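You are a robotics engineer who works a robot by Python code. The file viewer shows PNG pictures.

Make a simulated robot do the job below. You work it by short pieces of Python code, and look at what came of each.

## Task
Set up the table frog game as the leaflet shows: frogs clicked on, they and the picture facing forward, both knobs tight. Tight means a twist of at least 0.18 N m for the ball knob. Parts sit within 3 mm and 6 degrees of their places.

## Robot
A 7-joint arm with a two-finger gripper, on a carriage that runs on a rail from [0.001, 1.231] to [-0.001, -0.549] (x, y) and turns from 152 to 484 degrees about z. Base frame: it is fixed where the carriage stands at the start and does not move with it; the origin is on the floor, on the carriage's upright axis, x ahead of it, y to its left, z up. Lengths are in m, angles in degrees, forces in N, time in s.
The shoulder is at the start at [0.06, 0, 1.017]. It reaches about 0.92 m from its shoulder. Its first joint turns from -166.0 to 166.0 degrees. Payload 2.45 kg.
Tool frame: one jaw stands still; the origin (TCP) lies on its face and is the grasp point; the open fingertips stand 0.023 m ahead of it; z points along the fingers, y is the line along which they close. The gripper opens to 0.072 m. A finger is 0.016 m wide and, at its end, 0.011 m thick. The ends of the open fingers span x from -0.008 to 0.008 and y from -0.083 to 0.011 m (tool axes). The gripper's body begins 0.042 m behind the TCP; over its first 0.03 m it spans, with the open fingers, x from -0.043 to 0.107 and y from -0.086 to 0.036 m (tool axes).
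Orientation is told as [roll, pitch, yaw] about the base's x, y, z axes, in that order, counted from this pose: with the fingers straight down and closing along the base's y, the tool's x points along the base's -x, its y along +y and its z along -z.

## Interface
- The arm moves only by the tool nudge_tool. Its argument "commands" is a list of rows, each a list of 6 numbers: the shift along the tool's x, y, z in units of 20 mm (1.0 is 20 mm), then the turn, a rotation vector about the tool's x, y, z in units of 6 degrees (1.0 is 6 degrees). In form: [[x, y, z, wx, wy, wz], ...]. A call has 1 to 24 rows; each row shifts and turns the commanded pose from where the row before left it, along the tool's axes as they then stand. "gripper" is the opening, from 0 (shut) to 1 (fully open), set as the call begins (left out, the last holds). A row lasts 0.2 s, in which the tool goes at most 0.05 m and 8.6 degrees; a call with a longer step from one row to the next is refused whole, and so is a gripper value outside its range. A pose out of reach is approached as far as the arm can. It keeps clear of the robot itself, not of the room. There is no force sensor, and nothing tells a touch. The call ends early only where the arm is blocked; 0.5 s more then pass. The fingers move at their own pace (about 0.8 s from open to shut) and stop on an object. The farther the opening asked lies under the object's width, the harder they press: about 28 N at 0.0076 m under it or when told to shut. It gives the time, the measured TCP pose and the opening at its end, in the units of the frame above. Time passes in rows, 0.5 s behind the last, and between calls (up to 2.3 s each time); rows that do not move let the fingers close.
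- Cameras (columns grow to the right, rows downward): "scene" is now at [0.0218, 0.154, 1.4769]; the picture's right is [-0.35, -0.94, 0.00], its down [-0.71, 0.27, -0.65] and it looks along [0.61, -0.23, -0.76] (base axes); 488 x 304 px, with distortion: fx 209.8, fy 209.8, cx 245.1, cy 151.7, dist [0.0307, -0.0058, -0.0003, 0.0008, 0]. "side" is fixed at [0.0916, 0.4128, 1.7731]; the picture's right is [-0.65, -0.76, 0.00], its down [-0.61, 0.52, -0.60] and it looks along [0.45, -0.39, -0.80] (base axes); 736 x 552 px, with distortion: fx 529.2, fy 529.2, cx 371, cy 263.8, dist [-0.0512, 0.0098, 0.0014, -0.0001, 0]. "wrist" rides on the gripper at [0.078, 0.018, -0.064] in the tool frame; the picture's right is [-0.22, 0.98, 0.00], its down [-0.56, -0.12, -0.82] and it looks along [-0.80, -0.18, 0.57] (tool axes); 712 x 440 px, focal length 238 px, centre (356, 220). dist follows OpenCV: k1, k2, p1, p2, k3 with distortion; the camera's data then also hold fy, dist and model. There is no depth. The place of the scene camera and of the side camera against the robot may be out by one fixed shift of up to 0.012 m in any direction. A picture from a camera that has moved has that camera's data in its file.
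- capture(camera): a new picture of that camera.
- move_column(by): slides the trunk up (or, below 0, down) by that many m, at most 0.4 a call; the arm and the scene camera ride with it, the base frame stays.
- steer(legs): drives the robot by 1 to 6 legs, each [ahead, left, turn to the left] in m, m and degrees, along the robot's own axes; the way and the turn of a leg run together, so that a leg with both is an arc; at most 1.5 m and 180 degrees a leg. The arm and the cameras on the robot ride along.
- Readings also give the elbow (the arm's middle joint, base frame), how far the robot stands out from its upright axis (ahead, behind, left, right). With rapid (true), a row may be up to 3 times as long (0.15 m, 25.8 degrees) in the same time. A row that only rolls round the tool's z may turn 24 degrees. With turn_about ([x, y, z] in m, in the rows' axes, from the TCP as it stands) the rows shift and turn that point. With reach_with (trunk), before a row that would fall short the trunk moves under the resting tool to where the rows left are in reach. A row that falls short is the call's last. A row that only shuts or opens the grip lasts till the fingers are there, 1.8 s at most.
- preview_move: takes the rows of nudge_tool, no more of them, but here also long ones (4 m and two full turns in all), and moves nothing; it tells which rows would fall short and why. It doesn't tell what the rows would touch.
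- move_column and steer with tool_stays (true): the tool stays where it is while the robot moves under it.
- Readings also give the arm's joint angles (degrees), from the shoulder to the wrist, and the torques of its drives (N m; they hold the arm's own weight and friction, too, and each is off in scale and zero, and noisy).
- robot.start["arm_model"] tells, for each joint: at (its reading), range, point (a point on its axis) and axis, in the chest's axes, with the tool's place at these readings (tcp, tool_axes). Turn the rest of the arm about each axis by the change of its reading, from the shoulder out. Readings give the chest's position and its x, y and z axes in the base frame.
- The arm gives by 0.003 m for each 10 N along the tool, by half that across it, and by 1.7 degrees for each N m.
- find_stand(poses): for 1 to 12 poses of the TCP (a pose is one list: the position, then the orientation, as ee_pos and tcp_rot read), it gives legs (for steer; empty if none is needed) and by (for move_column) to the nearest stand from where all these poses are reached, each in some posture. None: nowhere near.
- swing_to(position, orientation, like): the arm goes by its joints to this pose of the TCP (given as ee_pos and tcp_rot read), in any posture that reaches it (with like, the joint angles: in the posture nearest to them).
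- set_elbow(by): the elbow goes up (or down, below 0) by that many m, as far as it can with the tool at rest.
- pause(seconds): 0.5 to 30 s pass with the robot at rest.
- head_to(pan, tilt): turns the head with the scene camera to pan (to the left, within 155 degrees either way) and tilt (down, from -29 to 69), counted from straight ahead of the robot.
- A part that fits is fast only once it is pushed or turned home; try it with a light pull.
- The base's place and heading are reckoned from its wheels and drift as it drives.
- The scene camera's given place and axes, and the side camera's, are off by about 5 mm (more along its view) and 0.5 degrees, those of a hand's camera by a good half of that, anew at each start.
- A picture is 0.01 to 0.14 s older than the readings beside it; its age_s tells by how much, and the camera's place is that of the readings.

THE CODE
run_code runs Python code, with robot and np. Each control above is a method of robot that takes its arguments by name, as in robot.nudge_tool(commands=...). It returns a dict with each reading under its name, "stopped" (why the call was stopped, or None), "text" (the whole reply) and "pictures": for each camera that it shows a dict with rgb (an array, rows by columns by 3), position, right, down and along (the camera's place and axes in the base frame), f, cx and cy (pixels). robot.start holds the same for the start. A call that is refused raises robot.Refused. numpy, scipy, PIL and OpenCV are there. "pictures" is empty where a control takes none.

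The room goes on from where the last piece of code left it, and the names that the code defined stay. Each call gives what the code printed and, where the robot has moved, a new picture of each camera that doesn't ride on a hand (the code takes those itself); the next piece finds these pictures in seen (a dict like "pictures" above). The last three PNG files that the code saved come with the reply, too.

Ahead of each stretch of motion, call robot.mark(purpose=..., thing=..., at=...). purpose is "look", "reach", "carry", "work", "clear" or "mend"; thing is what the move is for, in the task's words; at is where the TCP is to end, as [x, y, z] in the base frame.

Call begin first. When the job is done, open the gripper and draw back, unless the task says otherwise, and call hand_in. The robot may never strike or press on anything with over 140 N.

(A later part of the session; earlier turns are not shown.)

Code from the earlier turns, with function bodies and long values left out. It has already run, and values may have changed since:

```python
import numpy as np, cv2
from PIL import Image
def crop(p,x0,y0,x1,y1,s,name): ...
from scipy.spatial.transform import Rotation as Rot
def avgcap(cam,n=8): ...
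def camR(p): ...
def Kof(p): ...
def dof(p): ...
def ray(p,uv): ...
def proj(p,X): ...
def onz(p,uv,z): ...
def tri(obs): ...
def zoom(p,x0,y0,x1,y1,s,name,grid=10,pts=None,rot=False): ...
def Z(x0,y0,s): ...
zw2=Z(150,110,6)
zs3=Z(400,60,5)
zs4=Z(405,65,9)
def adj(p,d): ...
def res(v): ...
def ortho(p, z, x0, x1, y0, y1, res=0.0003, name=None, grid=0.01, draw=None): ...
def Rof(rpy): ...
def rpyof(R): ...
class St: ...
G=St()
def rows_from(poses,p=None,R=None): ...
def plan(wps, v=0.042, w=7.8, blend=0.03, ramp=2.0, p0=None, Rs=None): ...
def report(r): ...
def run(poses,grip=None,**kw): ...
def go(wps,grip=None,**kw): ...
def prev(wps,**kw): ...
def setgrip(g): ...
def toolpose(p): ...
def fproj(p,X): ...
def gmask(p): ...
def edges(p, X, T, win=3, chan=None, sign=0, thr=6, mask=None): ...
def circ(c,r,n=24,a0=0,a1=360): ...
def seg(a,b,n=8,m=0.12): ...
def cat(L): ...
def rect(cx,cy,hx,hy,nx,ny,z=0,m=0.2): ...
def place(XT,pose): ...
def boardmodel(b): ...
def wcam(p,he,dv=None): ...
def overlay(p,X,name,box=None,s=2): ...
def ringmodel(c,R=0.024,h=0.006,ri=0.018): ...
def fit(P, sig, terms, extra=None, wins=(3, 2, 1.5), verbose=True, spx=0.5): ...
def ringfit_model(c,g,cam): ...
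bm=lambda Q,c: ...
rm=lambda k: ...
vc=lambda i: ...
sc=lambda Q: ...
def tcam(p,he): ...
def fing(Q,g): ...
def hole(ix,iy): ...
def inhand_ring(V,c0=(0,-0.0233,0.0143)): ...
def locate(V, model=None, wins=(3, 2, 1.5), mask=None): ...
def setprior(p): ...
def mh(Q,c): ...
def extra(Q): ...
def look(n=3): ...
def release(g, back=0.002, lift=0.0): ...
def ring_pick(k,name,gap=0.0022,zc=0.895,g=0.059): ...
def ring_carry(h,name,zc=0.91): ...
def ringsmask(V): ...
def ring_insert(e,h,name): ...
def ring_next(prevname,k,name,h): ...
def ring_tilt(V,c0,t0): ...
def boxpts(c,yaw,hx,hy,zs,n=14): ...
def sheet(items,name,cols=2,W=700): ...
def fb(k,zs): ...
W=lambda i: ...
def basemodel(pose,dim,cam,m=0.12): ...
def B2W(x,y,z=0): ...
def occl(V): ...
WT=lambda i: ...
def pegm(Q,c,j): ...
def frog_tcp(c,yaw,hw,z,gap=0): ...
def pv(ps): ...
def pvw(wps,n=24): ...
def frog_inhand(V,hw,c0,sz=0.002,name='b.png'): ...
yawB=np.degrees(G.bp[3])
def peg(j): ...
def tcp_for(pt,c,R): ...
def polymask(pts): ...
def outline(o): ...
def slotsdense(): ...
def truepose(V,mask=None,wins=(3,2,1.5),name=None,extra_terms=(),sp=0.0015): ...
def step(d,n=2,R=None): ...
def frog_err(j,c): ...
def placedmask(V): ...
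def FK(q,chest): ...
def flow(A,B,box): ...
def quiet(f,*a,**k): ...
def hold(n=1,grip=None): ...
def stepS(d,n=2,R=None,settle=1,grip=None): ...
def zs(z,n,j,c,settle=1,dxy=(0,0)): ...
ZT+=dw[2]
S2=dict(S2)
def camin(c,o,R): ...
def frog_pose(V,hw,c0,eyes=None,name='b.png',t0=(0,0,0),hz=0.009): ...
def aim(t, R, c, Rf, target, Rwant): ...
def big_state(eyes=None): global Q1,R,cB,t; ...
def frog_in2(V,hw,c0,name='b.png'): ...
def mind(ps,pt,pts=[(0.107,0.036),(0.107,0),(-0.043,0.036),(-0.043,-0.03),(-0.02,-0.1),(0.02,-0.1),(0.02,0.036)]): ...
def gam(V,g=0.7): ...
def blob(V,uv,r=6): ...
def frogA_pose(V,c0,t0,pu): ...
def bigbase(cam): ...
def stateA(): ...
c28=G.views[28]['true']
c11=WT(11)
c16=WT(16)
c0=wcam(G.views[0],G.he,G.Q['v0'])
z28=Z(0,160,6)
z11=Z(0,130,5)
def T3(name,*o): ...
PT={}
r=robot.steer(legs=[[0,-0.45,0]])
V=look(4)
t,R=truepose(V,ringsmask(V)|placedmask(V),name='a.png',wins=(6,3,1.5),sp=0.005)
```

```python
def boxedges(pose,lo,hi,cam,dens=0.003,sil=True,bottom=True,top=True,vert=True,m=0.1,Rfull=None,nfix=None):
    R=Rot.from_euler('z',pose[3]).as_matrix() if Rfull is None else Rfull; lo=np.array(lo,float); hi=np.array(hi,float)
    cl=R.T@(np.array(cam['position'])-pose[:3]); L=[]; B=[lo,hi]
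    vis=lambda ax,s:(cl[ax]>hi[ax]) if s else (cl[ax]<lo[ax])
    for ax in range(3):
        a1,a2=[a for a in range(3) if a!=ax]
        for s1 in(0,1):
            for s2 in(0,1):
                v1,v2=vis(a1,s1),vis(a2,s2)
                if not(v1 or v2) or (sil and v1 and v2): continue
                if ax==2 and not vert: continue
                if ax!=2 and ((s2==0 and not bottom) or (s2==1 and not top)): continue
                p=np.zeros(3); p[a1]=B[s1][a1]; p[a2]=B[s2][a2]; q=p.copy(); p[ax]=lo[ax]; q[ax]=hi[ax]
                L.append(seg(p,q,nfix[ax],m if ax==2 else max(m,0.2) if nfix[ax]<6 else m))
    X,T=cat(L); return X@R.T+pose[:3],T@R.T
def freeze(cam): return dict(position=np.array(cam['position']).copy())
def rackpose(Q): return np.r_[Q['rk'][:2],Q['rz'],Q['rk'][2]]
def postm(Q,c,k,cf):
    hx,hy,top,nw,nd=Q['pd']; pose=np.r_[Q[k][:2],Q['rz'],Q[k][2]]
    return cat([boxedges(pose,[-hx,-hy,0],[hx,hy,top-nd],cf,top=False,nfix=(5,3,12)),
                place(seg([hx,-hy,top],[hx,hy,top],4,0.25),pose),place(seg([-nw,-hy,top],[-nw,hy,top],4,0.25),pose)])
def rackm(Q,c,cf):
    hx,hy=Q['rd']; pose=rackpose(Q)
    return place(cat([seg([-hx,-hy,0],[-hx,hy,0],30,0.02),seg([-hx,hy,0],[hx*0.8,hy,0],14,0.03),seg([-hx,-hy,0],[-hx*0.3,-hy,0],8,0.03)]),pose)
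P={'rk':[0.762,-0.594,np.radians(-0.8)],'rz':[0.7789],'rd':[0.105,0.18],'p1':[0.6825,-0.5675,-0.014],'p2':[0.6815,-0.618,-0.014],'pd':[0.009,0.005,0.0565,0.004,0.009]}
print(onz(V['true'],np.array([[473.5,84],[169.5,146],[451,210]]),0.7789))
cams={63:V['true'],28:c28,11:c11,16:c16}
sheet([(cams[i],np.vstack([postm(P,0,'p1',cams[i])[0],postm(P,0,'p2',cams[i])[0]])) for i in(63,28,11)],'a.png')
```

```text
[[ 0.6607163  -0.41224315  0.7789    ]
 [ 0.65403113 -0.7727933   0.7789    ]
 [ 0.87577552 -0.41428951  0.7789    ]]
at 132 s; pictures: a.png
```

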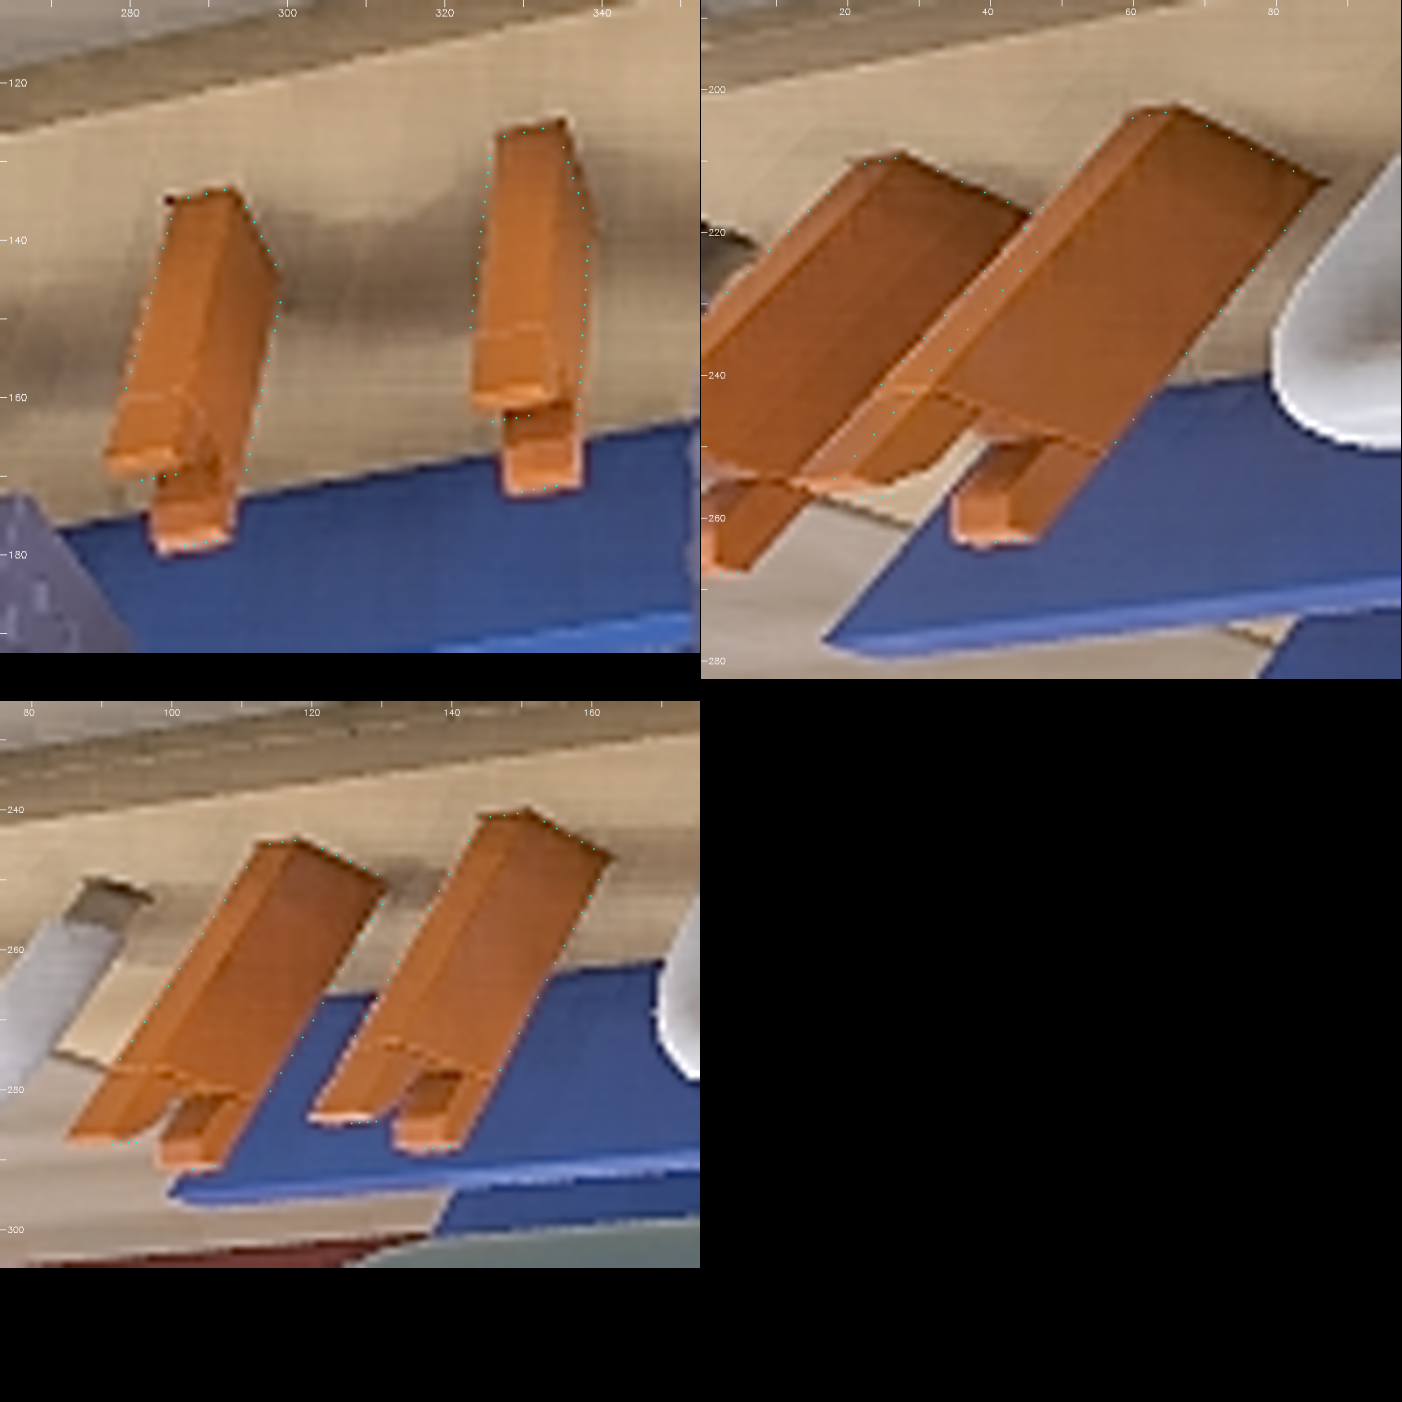

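```python
P.update(rk=[0.7649,-0.5945,np.radians(-1.06)],rd=[0.1075,0.1803],pd=[0.009,0.0048,0.0565,0.0062,0.010],v=np.zeros(6))
V63=G.views[63]; d63=np.r_[t-V63['cmd'][0],Rot.from_matrix(R@V63['cmd'][1].T).as_rotvec()]; P['v']=d63
sig={'rk':(P['rk'],[0.003,0.003,0.02]),'rz':(0.7789,0.002),'rd':(P['rd'],[0.0002,0.002]),'p1':(P['p1'],[0.003,0.003,0.01]),'p2':(P['p2'],[0.003,0.003,0.01]),'pd':(P['pd'],0.001),'v':(d63*0.7,[0.001]*3+[0.002]*3)}
cf63=lambda Q:wcam(V63,G.he,Q['v']); terms=[]
for i in(63,28,11):
    cf=cf63 if i==63 else (lambda c:lambda Q:c)(cams[i]); fz=freeze(cams[i]); m=gmask(G.views[i])
    for k in('p1','p2'):
        if i==28 and k=='p2': continue
        terms.append((cf,(lambda k,fz:lambda Q,c:postm(Q,c,k,fz))(k,fz),dict(mask=m,name=k+'_%d'%i)))
    terms.append((cf,lambda Q,c:rackm(Q,c,0),dict(mask=m if i==63 else m|polymask([[150,150],[712,150],[712,440],[150,440]]),name='rack%d'%i,w=0.6)))
m=gmask(V63)|ringsmask(V63)|placedmask(V63); SD=slotsdense(); OL=outline(G.o)
terms+=[(cf63,lambda Q,c:SD,dict(chan=[0,1,0],mask=m,name='slot')),(cf63,lambda Q,c:OL,dict(chan=[-1,1,0],mask=m,name='outl'))]
QR=fit(P,sig,terms); t,R=cf63(QR)['tool']; print(t,rpyof(R),(t-G.p)*1e3)
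V63['true']=cf63(QR)
```

```text
p1_63 n40 0.16 | p2_63 n40 0.15 | rack63 n49 0.11 | p1_28 n38 0.18 | rack28 n14 0.05 | p1_11 n40 0.14 | p2_11 n40 0.17 | rack11 n24 0.12 | slot n15 0.12 | outl n17 0.04
   rk [ 764.57 -594.1   -12.92] +- [0.31 0.59 1.59]
   rz [778.45] +- [0.23]
   rd [107.5  181.28] +- [0.2  0.55]
   p1 [ 682.01 -566.33  -16.59] +- [0.19 0.38 9.17]
   p2 [ 681.31 -618.5   -15.42] +- [0.31 0.53 9.46]
   pd [ 9.04  4.88 57.74  6.01 10.  ] +- [0.09 0.12 0.22 0.3  1.  ]
   v [-0.88 -0.97  0.41 -0.16 -0.92 -1.09] +- [0.34 0.39 0.39 1.31 1.62 1.18]
[ 0.59862177 -0.5201994   0.96090027] [ 0.001504   -0.06110617 -0.2458558 ] [-1.17823259 -0.69939652  0.4002733 ]
at 132 s; pictures: none, as the robot has not moved
```

```python
G.ro=np.array([-0.0008,-0.0010,0.0]); G.p+=[-0.0009,-0.0007,0.0003]; G.R=Rof([0.0,0,-0.2])
def setprior(p):
    if 'cmd0' not in p: p['cmd0']=p['cmd']
    t,R=toolpose(p); pos=((t+G.ro)*0.35+(p['ee'][0]+G.ro)*0.35+p['cmd0'][0]*0.3)
    w=Rot.from_matrix(R@p['cmd0'][1].T).as_rotvec()*0.4+Rot.from_matrix(p['ee'][1]@p['cmd0'][1].T).as_rotvec()*0.4
    p['cmd']=(pos,Rot.from_rotvec(w).as_matrix()@p['cmd0'][1])
RKZ=QR['rz'][0]; yr=-0.8
def post_rel(V,c0,name='a.png',zlo=0.0,yaw0=0):
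    # post pose in the tool frame; c = centre of the section at rack-top level (z fixed by prior)
    cam=tcam(V,G.he); hx,hy=0.009,0.00488
    def m(Q,c):
        Rr=Rot.from_rotvec(Q['t']).as_matrix(); top=-0.0577
        X,T=cat([seg([hx,-hy,zlo],[hx,-hy,-0.046],22,0.03),seg([hx,hy,zlo],[hx,hy,-0.046],22,0.03),seg([-hx,hy,zlo],[-hx,hy,-0.02],10,0.05),seg([hx,-hy,zlo],[hx,hy,zlo],5,0.2),seg([hx,hy,zlo],[-hx,hy,zlo],6,0.2),seg([-0.0085,-hy,top],[-0.0085,hy,top],5,0.25)])
        return X@Rr.T+Q['c'],T@Rr.T
    Q=fit({'c':c0,'t':[0,0,yaw0]},{'c':(c0,[0.002,0.002,0.001]),'t':([0,0,yaw0],[0.02,0.02,0.01])},[(lambda Q:cam,m,dict(mask=fingermask(V)))],wins=(4,2,1.2),spx=0.3)
    if name: overlay(cam,m(Q,0)[0],name,'auto')
    return Q
def fingermask(V):
    m=np.zeros((440,712),np.uint8); cv2.fillPoly(m,[np.int32([[350,154],[376,151],[387,175],[398,285],[350,285]])],1); cv2.fillPoly(m,[np.int32([[55,440],[55,400],[110,302],[160,294],[425,274],[450,292],[474,410],[474,440]])],1); return m>0
def post_reach(k):
    c=np.r_[QR[k][:2],0.833]; Rr=Rof([0,0,yr]); tg=c+Rr@np.array([0,0.005+0.003,0]); return tg,Rr
tg,Rr=post_reach('p1')
robot.mark(purpose='reach',thing='orange post',at=list(tg))
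ps=plan([(tg+[0,0,0.06],Rr),(tg,Rr)],blend=0.03,v=0.035); run(ps+[ps[-1]],0.020)
V=look(); Qp=post_rel(V,[0,-0.008,0.833-RKZ])
```

```text
t 133.2 cmd [ 0.6821 -0.5583  0.833 ] [ 0.   0.  -0.8] ee [0.6821, -0.5583, 0.8329] [0.2, 0.1, -0.7] d(mm) [-0.   0.  -0.1] grip 0.0197 stop None
   q [9.7, 58.0, -0.4, 73.4, -14.6, 56.9, -24.8] tau [-0.12, -27.86, -0.66, -7.23, -0.02, -0.14, 0.08] chest z 1.0174
view 64 tool by cam [ 0.682  -0.5583  0.8327] [-0.    0.14 -0.57] d(mm) [-0.2  0.1 -0.3]
 n59 0.20
   c [ 1.6  -6.3  52.05] +- [0.19 0.09 0.35]
   t [ -1.31 -14.72   9.16] +- [3.7  7.53 5.84]
at 133 s; pictures: scene, side, a.png
```

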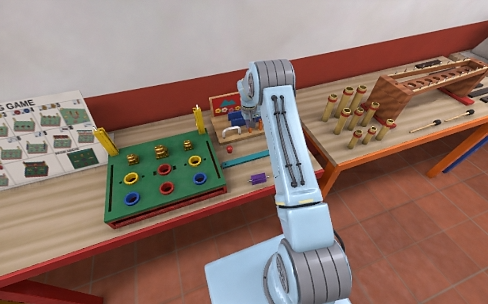

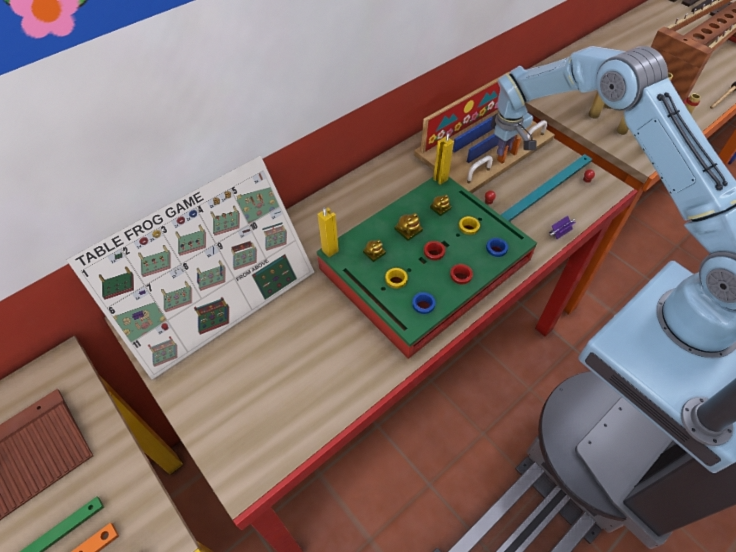

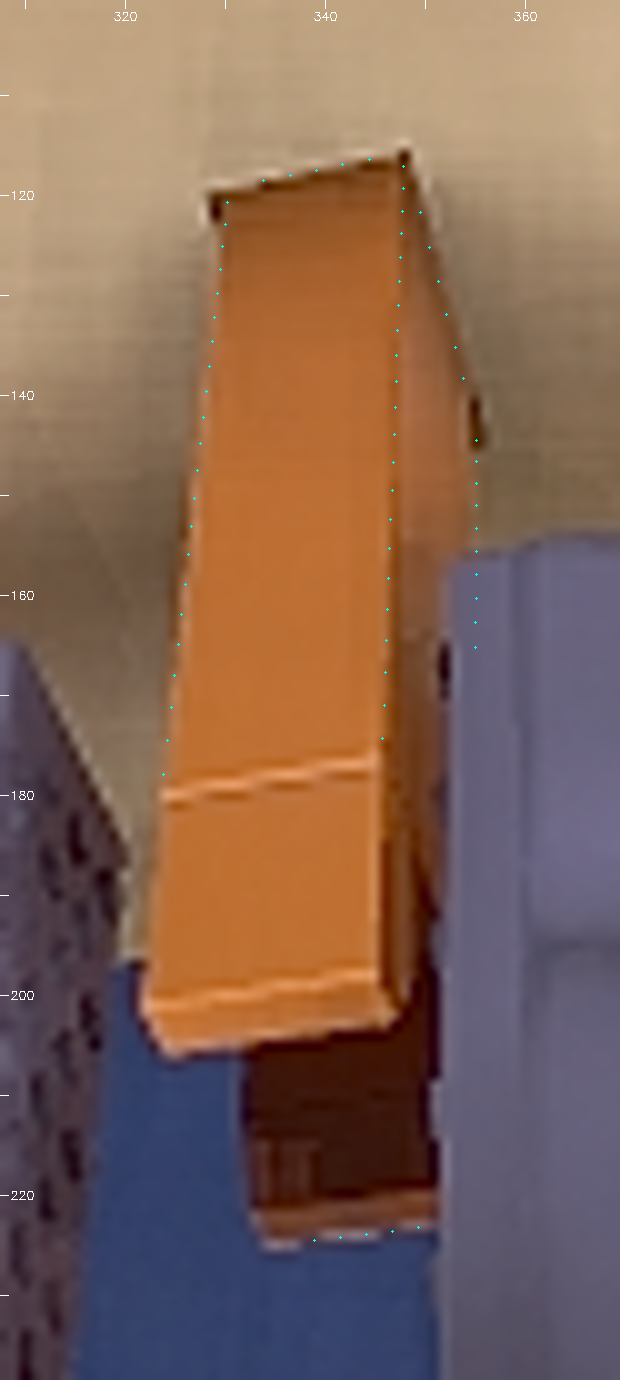

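```python
i_pre=len(G.views)-1
stepS(G.R@np.array([0,-0.0015,0]),1,settle=0); setgrip(0)
V=look(); i_g=len(G.views)-1
a=zoom(gam(G.views[i_pre]),300,100,370,240,8,'a.png'); b=zoom(gam(V),300,100,370,240,8,'a.png')
Rg=Rof([0,0,yawB]); slot=lambda j:B2W(0,j*0.036)
tg=tcp_for(slot(-1)+[0,0,0.0125+0.014],[0,-0.005,0.0545],Rg)
robot.mark(purpose='carry',thing='orange post',at=list(tg))
p0=G.p.copy()
ps=[(p0+[0,0,z],G.R.copy()) for z in(0.003,0.009,0.02)]
ps+=plan([(np.r_[p0[:2]-[0.005,0],0.955],None),([0.57,-0.36,0.96],Rg),([tg[0],tg[1],0.955],Rg),(tg,Rg)],p0=ps[-1][0],Rs=ps[-1][1],blend=0.04,ramp=1.5)
print(len(ps),mind(ps,B2W(0.153,-0.179))); run(ps+[ps[-1]])
V=look(); c=zoom(gam(V),300,100,370,240,8,'a.png'); Image.fromarray(np.hstack([a,b,c])).save('a.png')
postmask=polymask([[312,92],[362,88],[362,235],[312,235]])
t,R=truepose(V,postmask|ringsmask(V)|placedmask(V),name='b.png',wins=(4,2,1.5)); zoom(gam(V),290,60,390,180,10,'c.png')
```

```text
t 133.7 cmd [ 0.6821 -0.5598  0.833 ] [ 0.   0.  -0.8] ee [0.6835, -0.5601, 0.8323] [0.2, 0.1, -0.7] d(mm) [ 1.4 -0.3 -0.7] grip 0.0197 stop None
   q [9.8, 58.0, -0.4, 73.5, -14.5, 56.8, -24.9] tau [-0.48, -28.31, -0.88, -6.95, -0.08, -0.12, 0.08] chest z 1.0174
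t 134.5 cmd [ 0.6821 -0.5598  0.833 ] [ 0.   0.  -0.8] ee [0.6824, -0.56, 0.832] [0.2, 0.1, -0.7] d(mm) [ 0.3 -0.2 -1. ] grip 0.0092 stop None
   q [9.8, 58.0, -0.4, 73.3, -14.6, 56.9, -24.9] tau [-0.46, -27.76, -0.52, -7.26, -0.04, 0.0, 0.08] chest z 1.0174
view 65 tool by cam [ 0.6834 -0.559   0.8338] [ 0.03  0.06 -0.68] d(mm) [1.3 0.8 0.8]
18 0.06903774567075316
t 138.5 cmd [ 0.5494 -0.2011  0.9112] [ 0.   0.  -0.1] ee [0.5513, -0.1991, 0.9098] [0.2, 0.0, -0.4] d(mm) [ 1.9  2.  -1.4] grip 0.0092 stop None
   q [-27.2, 41.3, -0.3, 94.4, -13.2, 51.6, 13.4] tau [-0.86, -24.12, -0.81, -6.11, -0.03, -0.01, 0.08] chest z 1.0174
view 66 tool by cam [ 0.5499 -0.1994  0.9097] [-0.01 -0.03 -0.15] d(mm) [ 0.5  1.7 -1.5]
holes n58 0.12 | outl n31 0.06 | slots n64 0.06
   v [ 0.55  0.62 -0.11 -1.27  0.75 -0.42] +- [0.12 0.13 0.06 0.53 1.01 0.72]
true tool [ 0.5502 -0.1999  0.9101] [ 0.    0.03 -0.26] err vs cmd mm [ 0.83  1.22 -1.11]
at 139 s; pictures: scene, side, a.png, b.png, c.png
```

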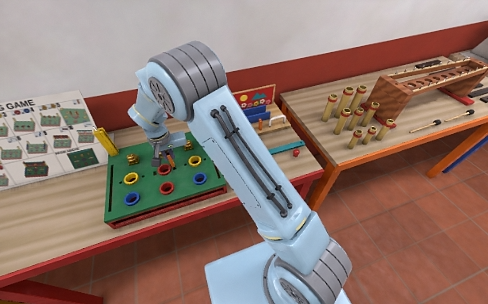

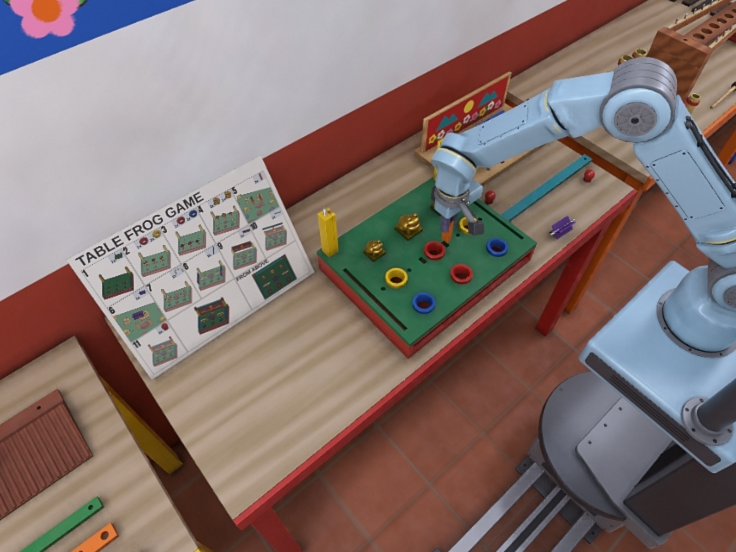

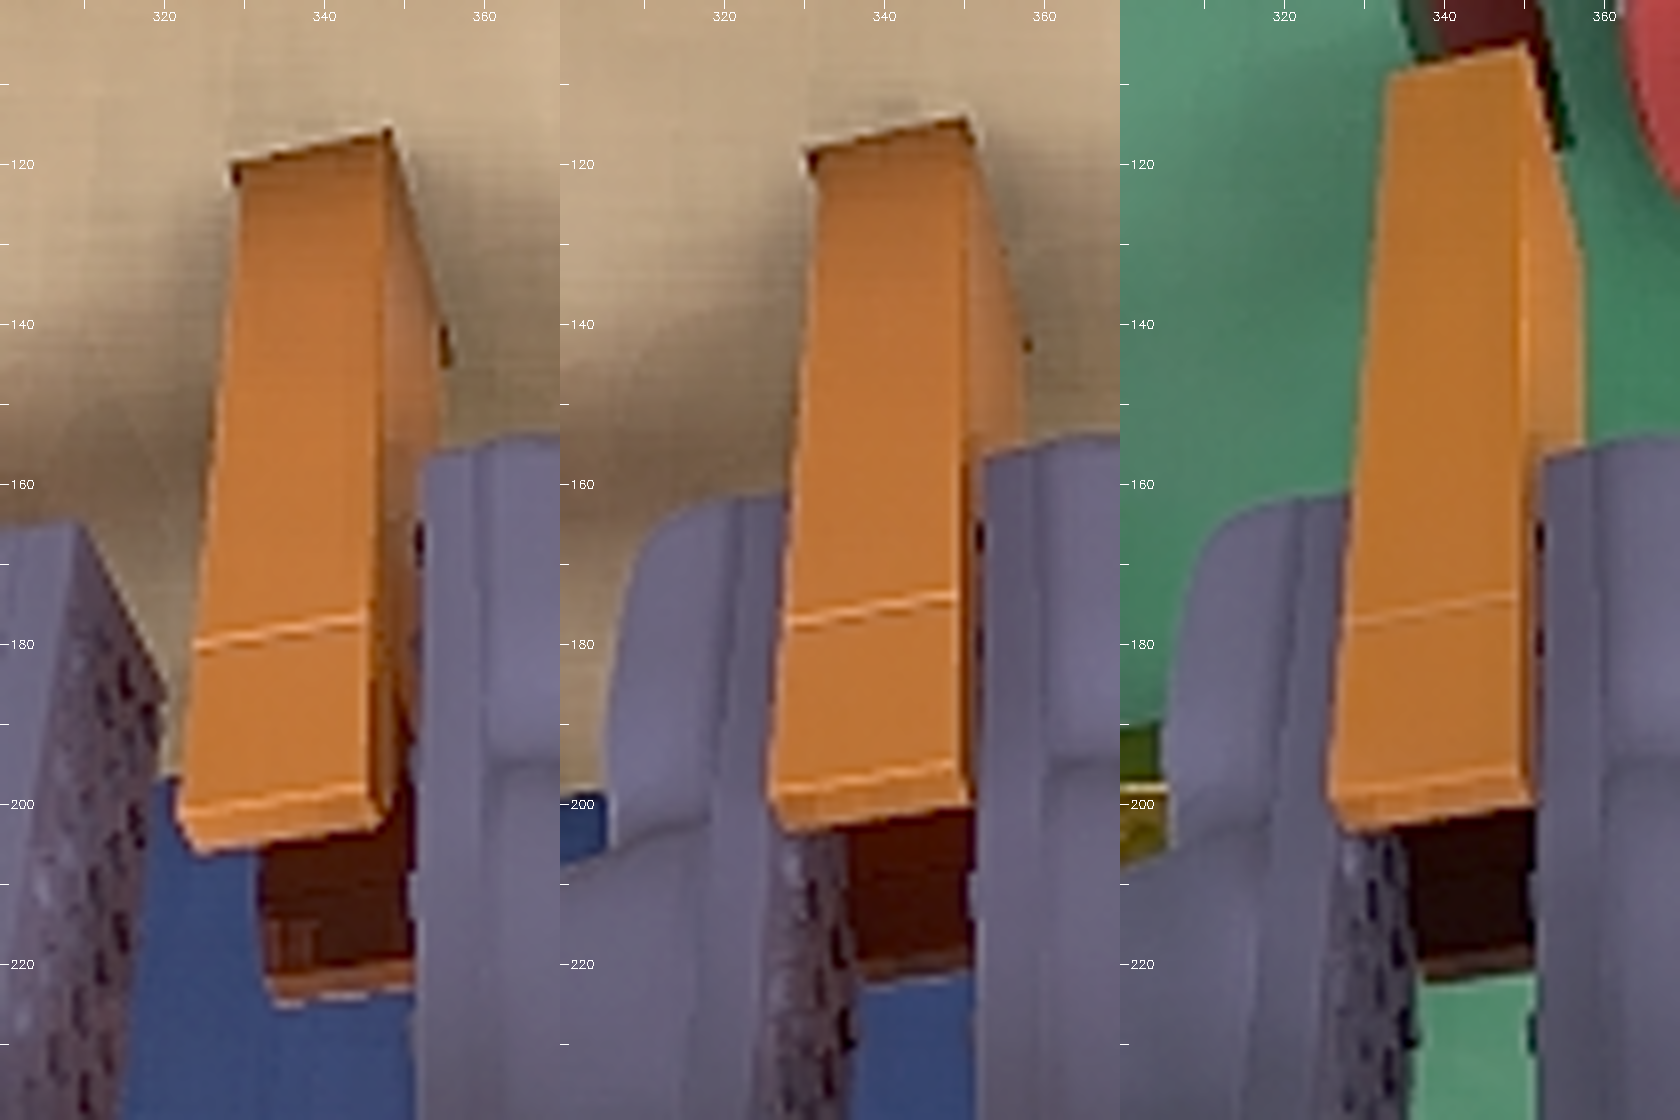

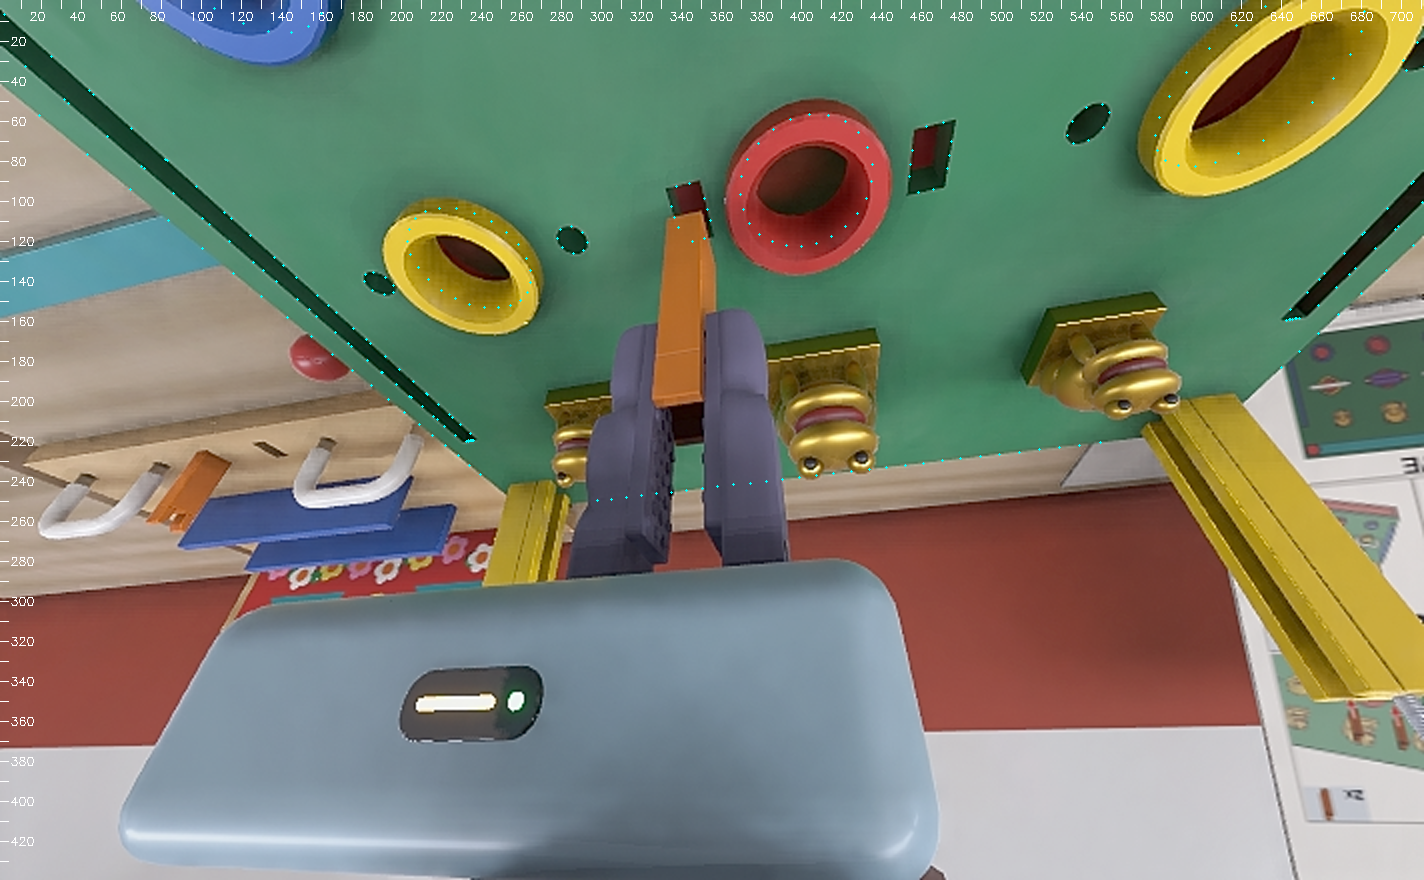

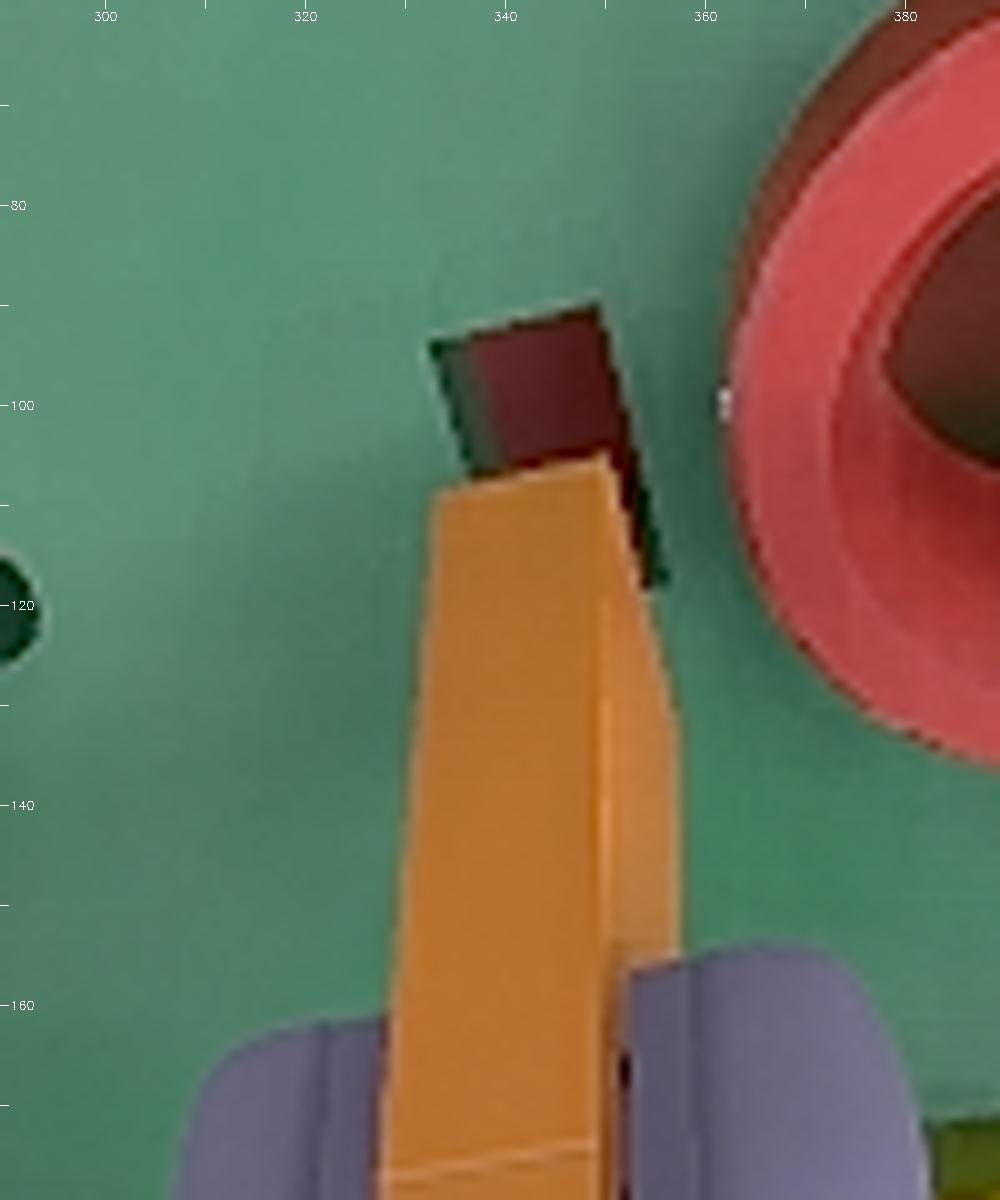

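```python
from PIL import Image
Image.fromarray(V['rgb'].astype(np.uint8)).resize((1424,880),Image.LANCZOS).save('a.png')
```

```text
at 139 s; pictures: a.png
```

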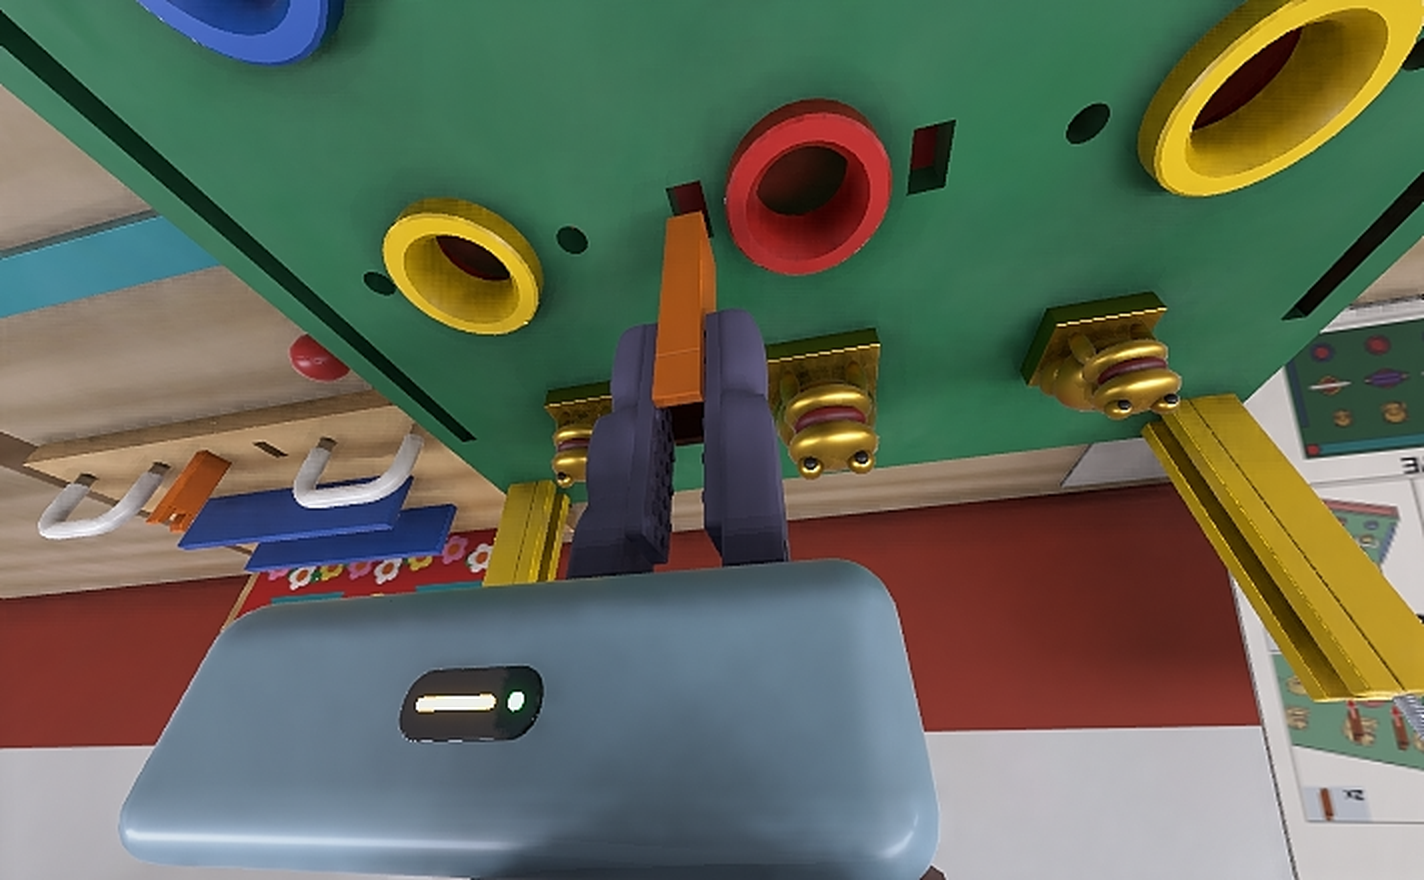

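```python
Vg=G.views[65]; print(Vg['cmd'][0],Vg['ee'], Vg.get('true',{}).get('tool',[None])[0])
def post_fit(Vg,V,c0,sz=0.0005,name='a.png',L0=0.0123,sL=0.002):
    cg=tcam(Vg,G.he); cv=tcam(V,G.he); hx,hy=0.009,0.00488; top=-0.0577
    def tf(Q,XT): Rr=Rot.from_rotvec(Q['t']).as_matrix(); return XT[0]@Rr.T+Q['c'],XT[1]@Rr.T
    def mg(Q,c): return tf(Q,cat([seg([hx,-hy,0],[hx,-hy,-0.046],16,0.03),seg([hx,hy,0],[hx,hy,-0.046],16,0.03),seg([hx,-hy,0],[hx,hy,0],6,0.2),seg([hx,hy,0],[-hx,hy,0],6,0.2),seg([hx,-hy,top],[hx,hy,top],6,0.2)]))
    def mv(Q,c):
        L=Q['L'][0]; return tf(Q,cat([seg([hx,-hy,L],[hx,-hy,-0.046],22,0.03),seg([hx,hy,L],[hx,hy,-0.046],22,0.03),seg([-hx,hy,L],[-hx,hy,-0.01],10,0.05),seg([hx,-hy,L],[hx,hy,L],8,0.15),seg([hx,hy,L],[-hx,hy,L],8,0.15),seg([hx,-hy,top],[hx,hy,top],6,0.2)]))
    terms=[(lambda Q:cv,mv,dict(mask=fingermask(V),name='now'))]
    if Vg is not None: terms.append((lambda Q:cg,mg,dict(mask=fingermask(V),name='grasp')))
    Q=fit({'c':c0,'t':[0,0,0],'L':[L0]},{'c':(c0,[0.002,0.002,sz]),'t':([0,0,0],[0.01,0.01,0.01]),'L':([L0],[sL])},terms,wins=(3,2,1.2),spx=0.3)
    sheet([(cv,mv(Q,0)[0]),(cg,mg(Q,0)[0])],name)
    Rr=Rot.from_rotvec(Q['t']).as_matrix(); b=Q['c']+Rr@[0,0,Q['L'][0]]; print('bottom',(b*1e3).round(2))
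    return Q,b,Rr
Qp,bp_,Rp=post_fit(Vg,V,[0.0005,-0.005,0.0544])
```

```text
[ 0.68210897 -0.56029866  0.8329336 ] (array([ 0.6824, -0.56  ,  0.832 ]), array([[-0.99992385,  0.01222302, -0.00170254],
       [ 0.01221698,  0.9999192 ,  0.00351171],
       [ 0.00174533,  0.00349065, -0.99999238]])) None
now n72 0.12 | grasp n46 0.14
   c [ 1.77 -5.01 53.17] +- [0.18 0.06 0.31]
   t [ 4.33 -4.08 -8.17] +- [1.99 3.12 3.87]
   L [8.82] +- [0.19]
bottom [ 1.73 -5.05 61.98]
at 139 s; pictures: a.png
```

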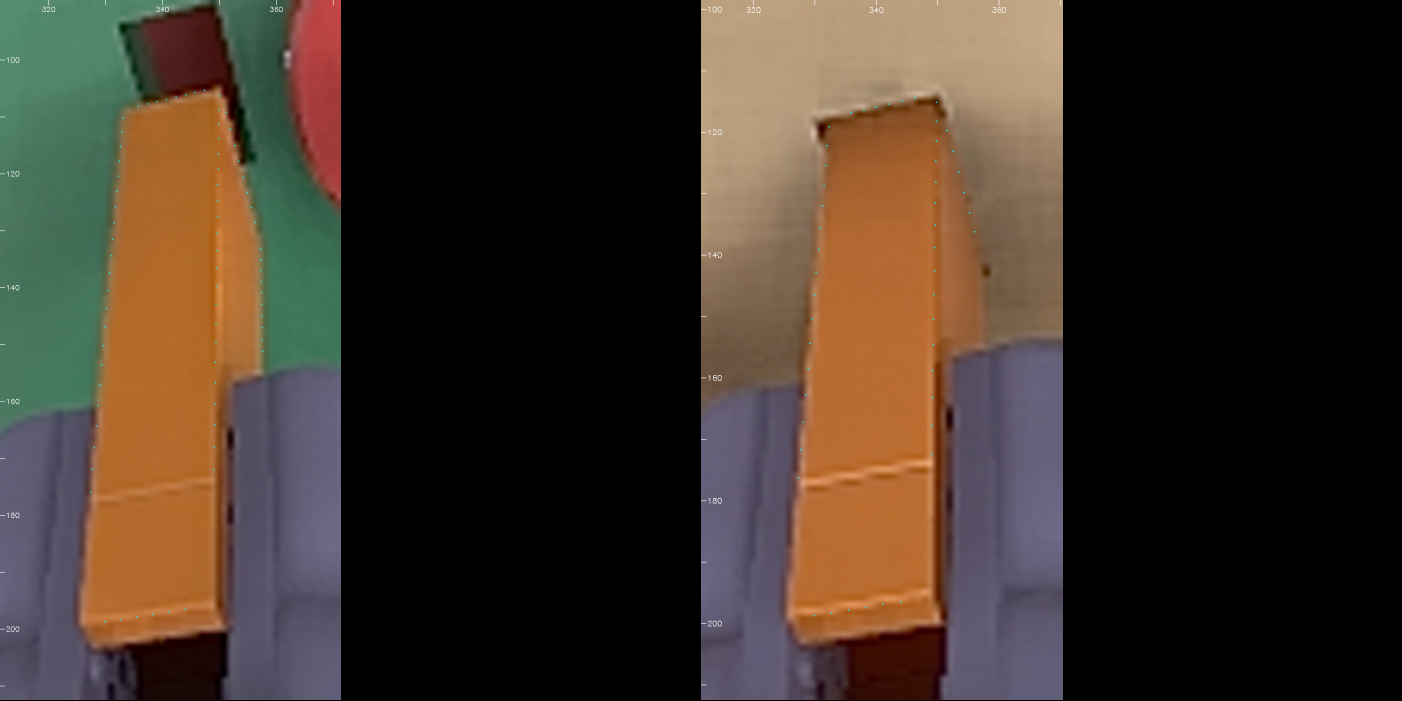

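```python
Sv=avgcap('side',16)
for k in('position','right','down','along'): Sv[k]=S2[k]
uv=fproj(Sv,[slot(-1)+[0,0,0.03]])[0]; print(uv)
t,R=V['true']['tool']
Pb=t+R@bp_
XT=boxedges(np.r_[Pb,0],[-0.009,-0.005,0],[0.009,0.005,0.045],Sv,nfix=(4,3,10),top=False)
zoom(gam(Sv),uv[0]-45,uv[1]-45,uv[0]+45,uv[1]+45,11,'a.png',pts=fproj(Sv,np.vstack([XT[0],slotsdense()[0]])))
zoom(gam(V),430,40,500,110,12,'b.png')
```

```text
[446.37186773 235.26758547]
at 139 s; pictures: a.png, b.png
```

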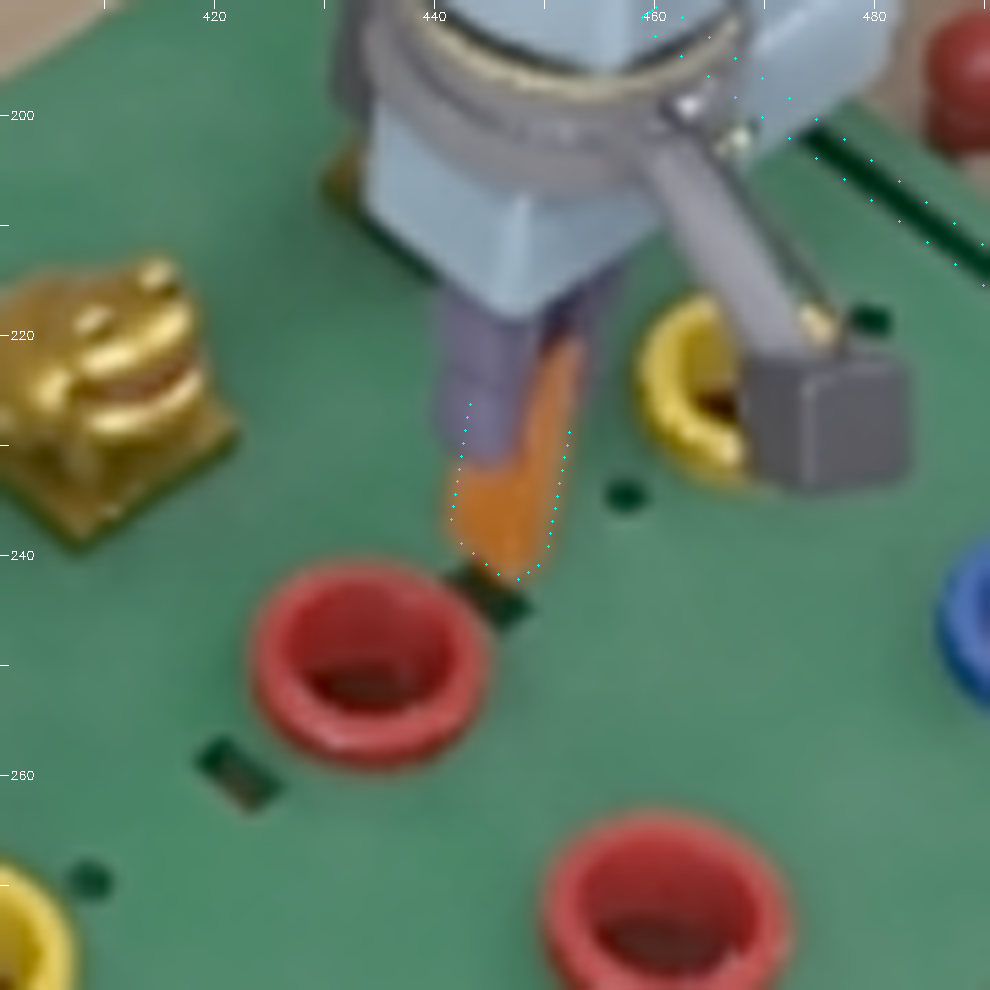

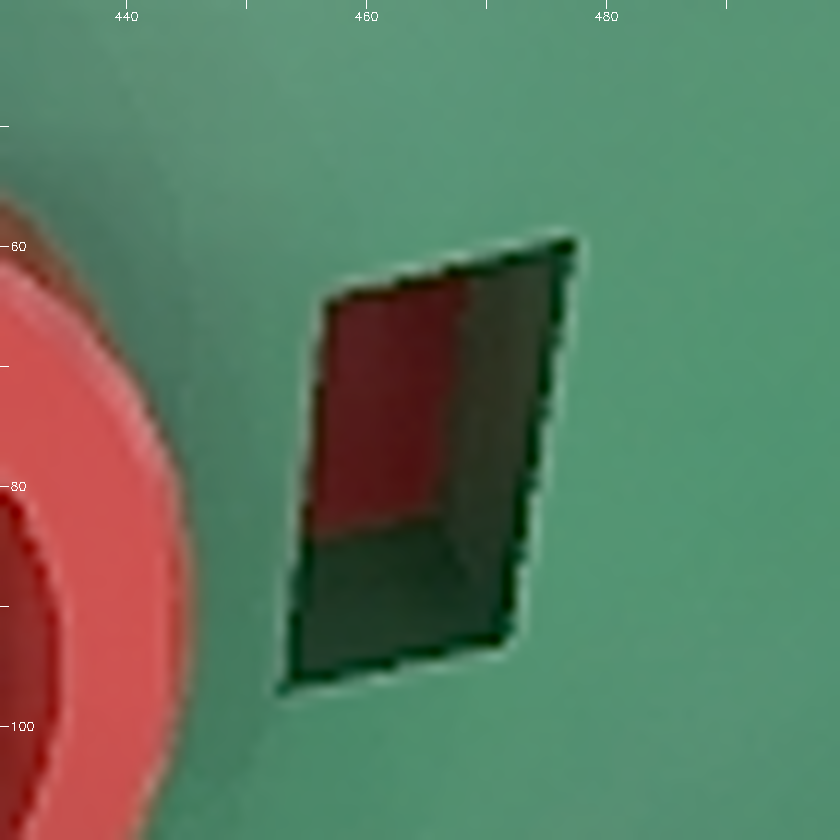

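```python
cT=V['true']; top=onz(cT,(471.8,93.0),G.bp[2]); d=ray(cT,(466.2,82.5)); o=cT['position']
s=((top[:2]-o[:2])@d[:2])/(d[:2]@d[:2]); print('slot corner',top-slot(1),'depth',(o+s*d-top)*1e3)
def scam(p,dv):
    q=dict(p); q['position']=np.array(p['position'])+dv[:3]; return q
def post_fit2(V,Sv,c0,sz=0.0005,name='a.png',L0=0.010,sL=0.002,sx=0.0006):
    cv=tcam(V,G.he); hx,hy=0.009,0.00488; top=-0.0577; t,R=V['true']['tool']
    def tf(Q,XT): Rr=Rot.from_rotvec(Q['t']).as_matrix(); return XT[0]@Rr.T+Q['c'],XT[1]@Rr.T
    def mv(Q,c):
        L=Q['L'][0]; return tf(Q,cat([seg([hx,-hy,L],[hx,-hy,-0.046],22,0.03),seg([hx,hy,L],[hx,hy,-0.046],22,0.03),seg([-hx,hy,L],[-hx,hy,-0.01],10,0.05),seg([hx,-hy,L],[hx,hy,L],8,0.15),seg([hx,hy,L],[-hx,hy,L],8,0.15),seg([hx,-hy,top],[hx,hy,top],6,0.2)]))
    def ms(Q,c):
        L=Q['L'][0]; e=Q['e'][0]; X,T=tf(Q,cat([seg([hx+e,-hy-e,L],[hx+e,-hy-e,-0.012],8,0.15),seg([-hx-e,hy+e,L],[-hx-e,hy+e,-0.012],8,0.15)])); return X@R.T+t,T@R.T
    H=cat([circ([0,y,0],0.00487,12) for y in(0.077,0.153,-0.077)]+rect(0,0.036,0.00935,0.00535,4,2)); H=place(H,G.bp)
    RG=cat([circ(hole(0,0)+[0,0,0.0105],0.0235,20,-70,30),circ(hole(0,0)+[0,0,0.0],0.0235,20,90,200)])
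    cs=lambda Q:scam(Sv,np.r_[Q['s'],0])
    terms=[(lambda Q:cv,mv,dict(mask=fingermask(V),name='now')),(cs,ms,dict(name='side',chan=[1,-1,0])),(cs,lambda Q,c:H,dict(name='holes',chan=[0,1,0]))]
    Q=fit({'c':c0,'t':[0,0,0],'L':[L0],'s':[0,0],'e':[0]},{'c':(c0,[sx,0.002,sz]),'t':([0,0,0],[0.005,0.005,0.01]),'L':([L0],[sL]),'s':(0,0.002),'e':(0,0.001)},terms,wins=(2,1.5,1.2),spx=0.3)
    sheet([(cv,mv(Q,0)[0]),(cs(Q),np.vstack([ms(Q,0)[0],H[0]]))],name)
    Rr=Rot.from_rotvec(Q['t']).as_matrix(); b=Q['c']+Rr@[0,0,Q['L'][0]]; print('bottom',(b*1e3).round(2))
    return Q,b,Rr
Qp,bp_,Rp=post_fit2(V,Sv,[0.0005,-0.005,0.0541],sx=0.003,sz=0.003)
Qp,bp_,Rp=post_fit2(V,Sv,[0.0005,-0.005,0.0541])
```

```text
slot corner [0.00931884 0.00541931 0.        ] depth [ -0.02088435   0.03561361 -12.92341101]
now n71 0.12 | side n16 0.13 | holes n46 0.15
   c [ 1.76 -5.02 53.31] +- [0.28 0.09 0.35]
   t [ 2.37 -0.   -9.08] +- [2.31 4.53 4.29]
   L [8.65] +- [0.46]
   s [-0.23 -0.36] +- [0.18 0.18]
   e [0.17] +- [0.14]
bottom [ 1.76 -5.04 61.96]
now n71 0.12 | side n16 0.08 | holes n46 0.14
   c [ 1.34 -5.13 53.74] +- [0.25 0.08 0.28]
   t [  1.25   1.15 -11.12] +- [2.28 4.17 4.25]
   L [8.97] +- [0.44]
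   s [-0.12 -0.28] +- [0.17 0.17]
   e [0.16] +- [0.13]
bottom [ 1.35 -5.14 62.71]
at 139 s; pictures: a.png
```

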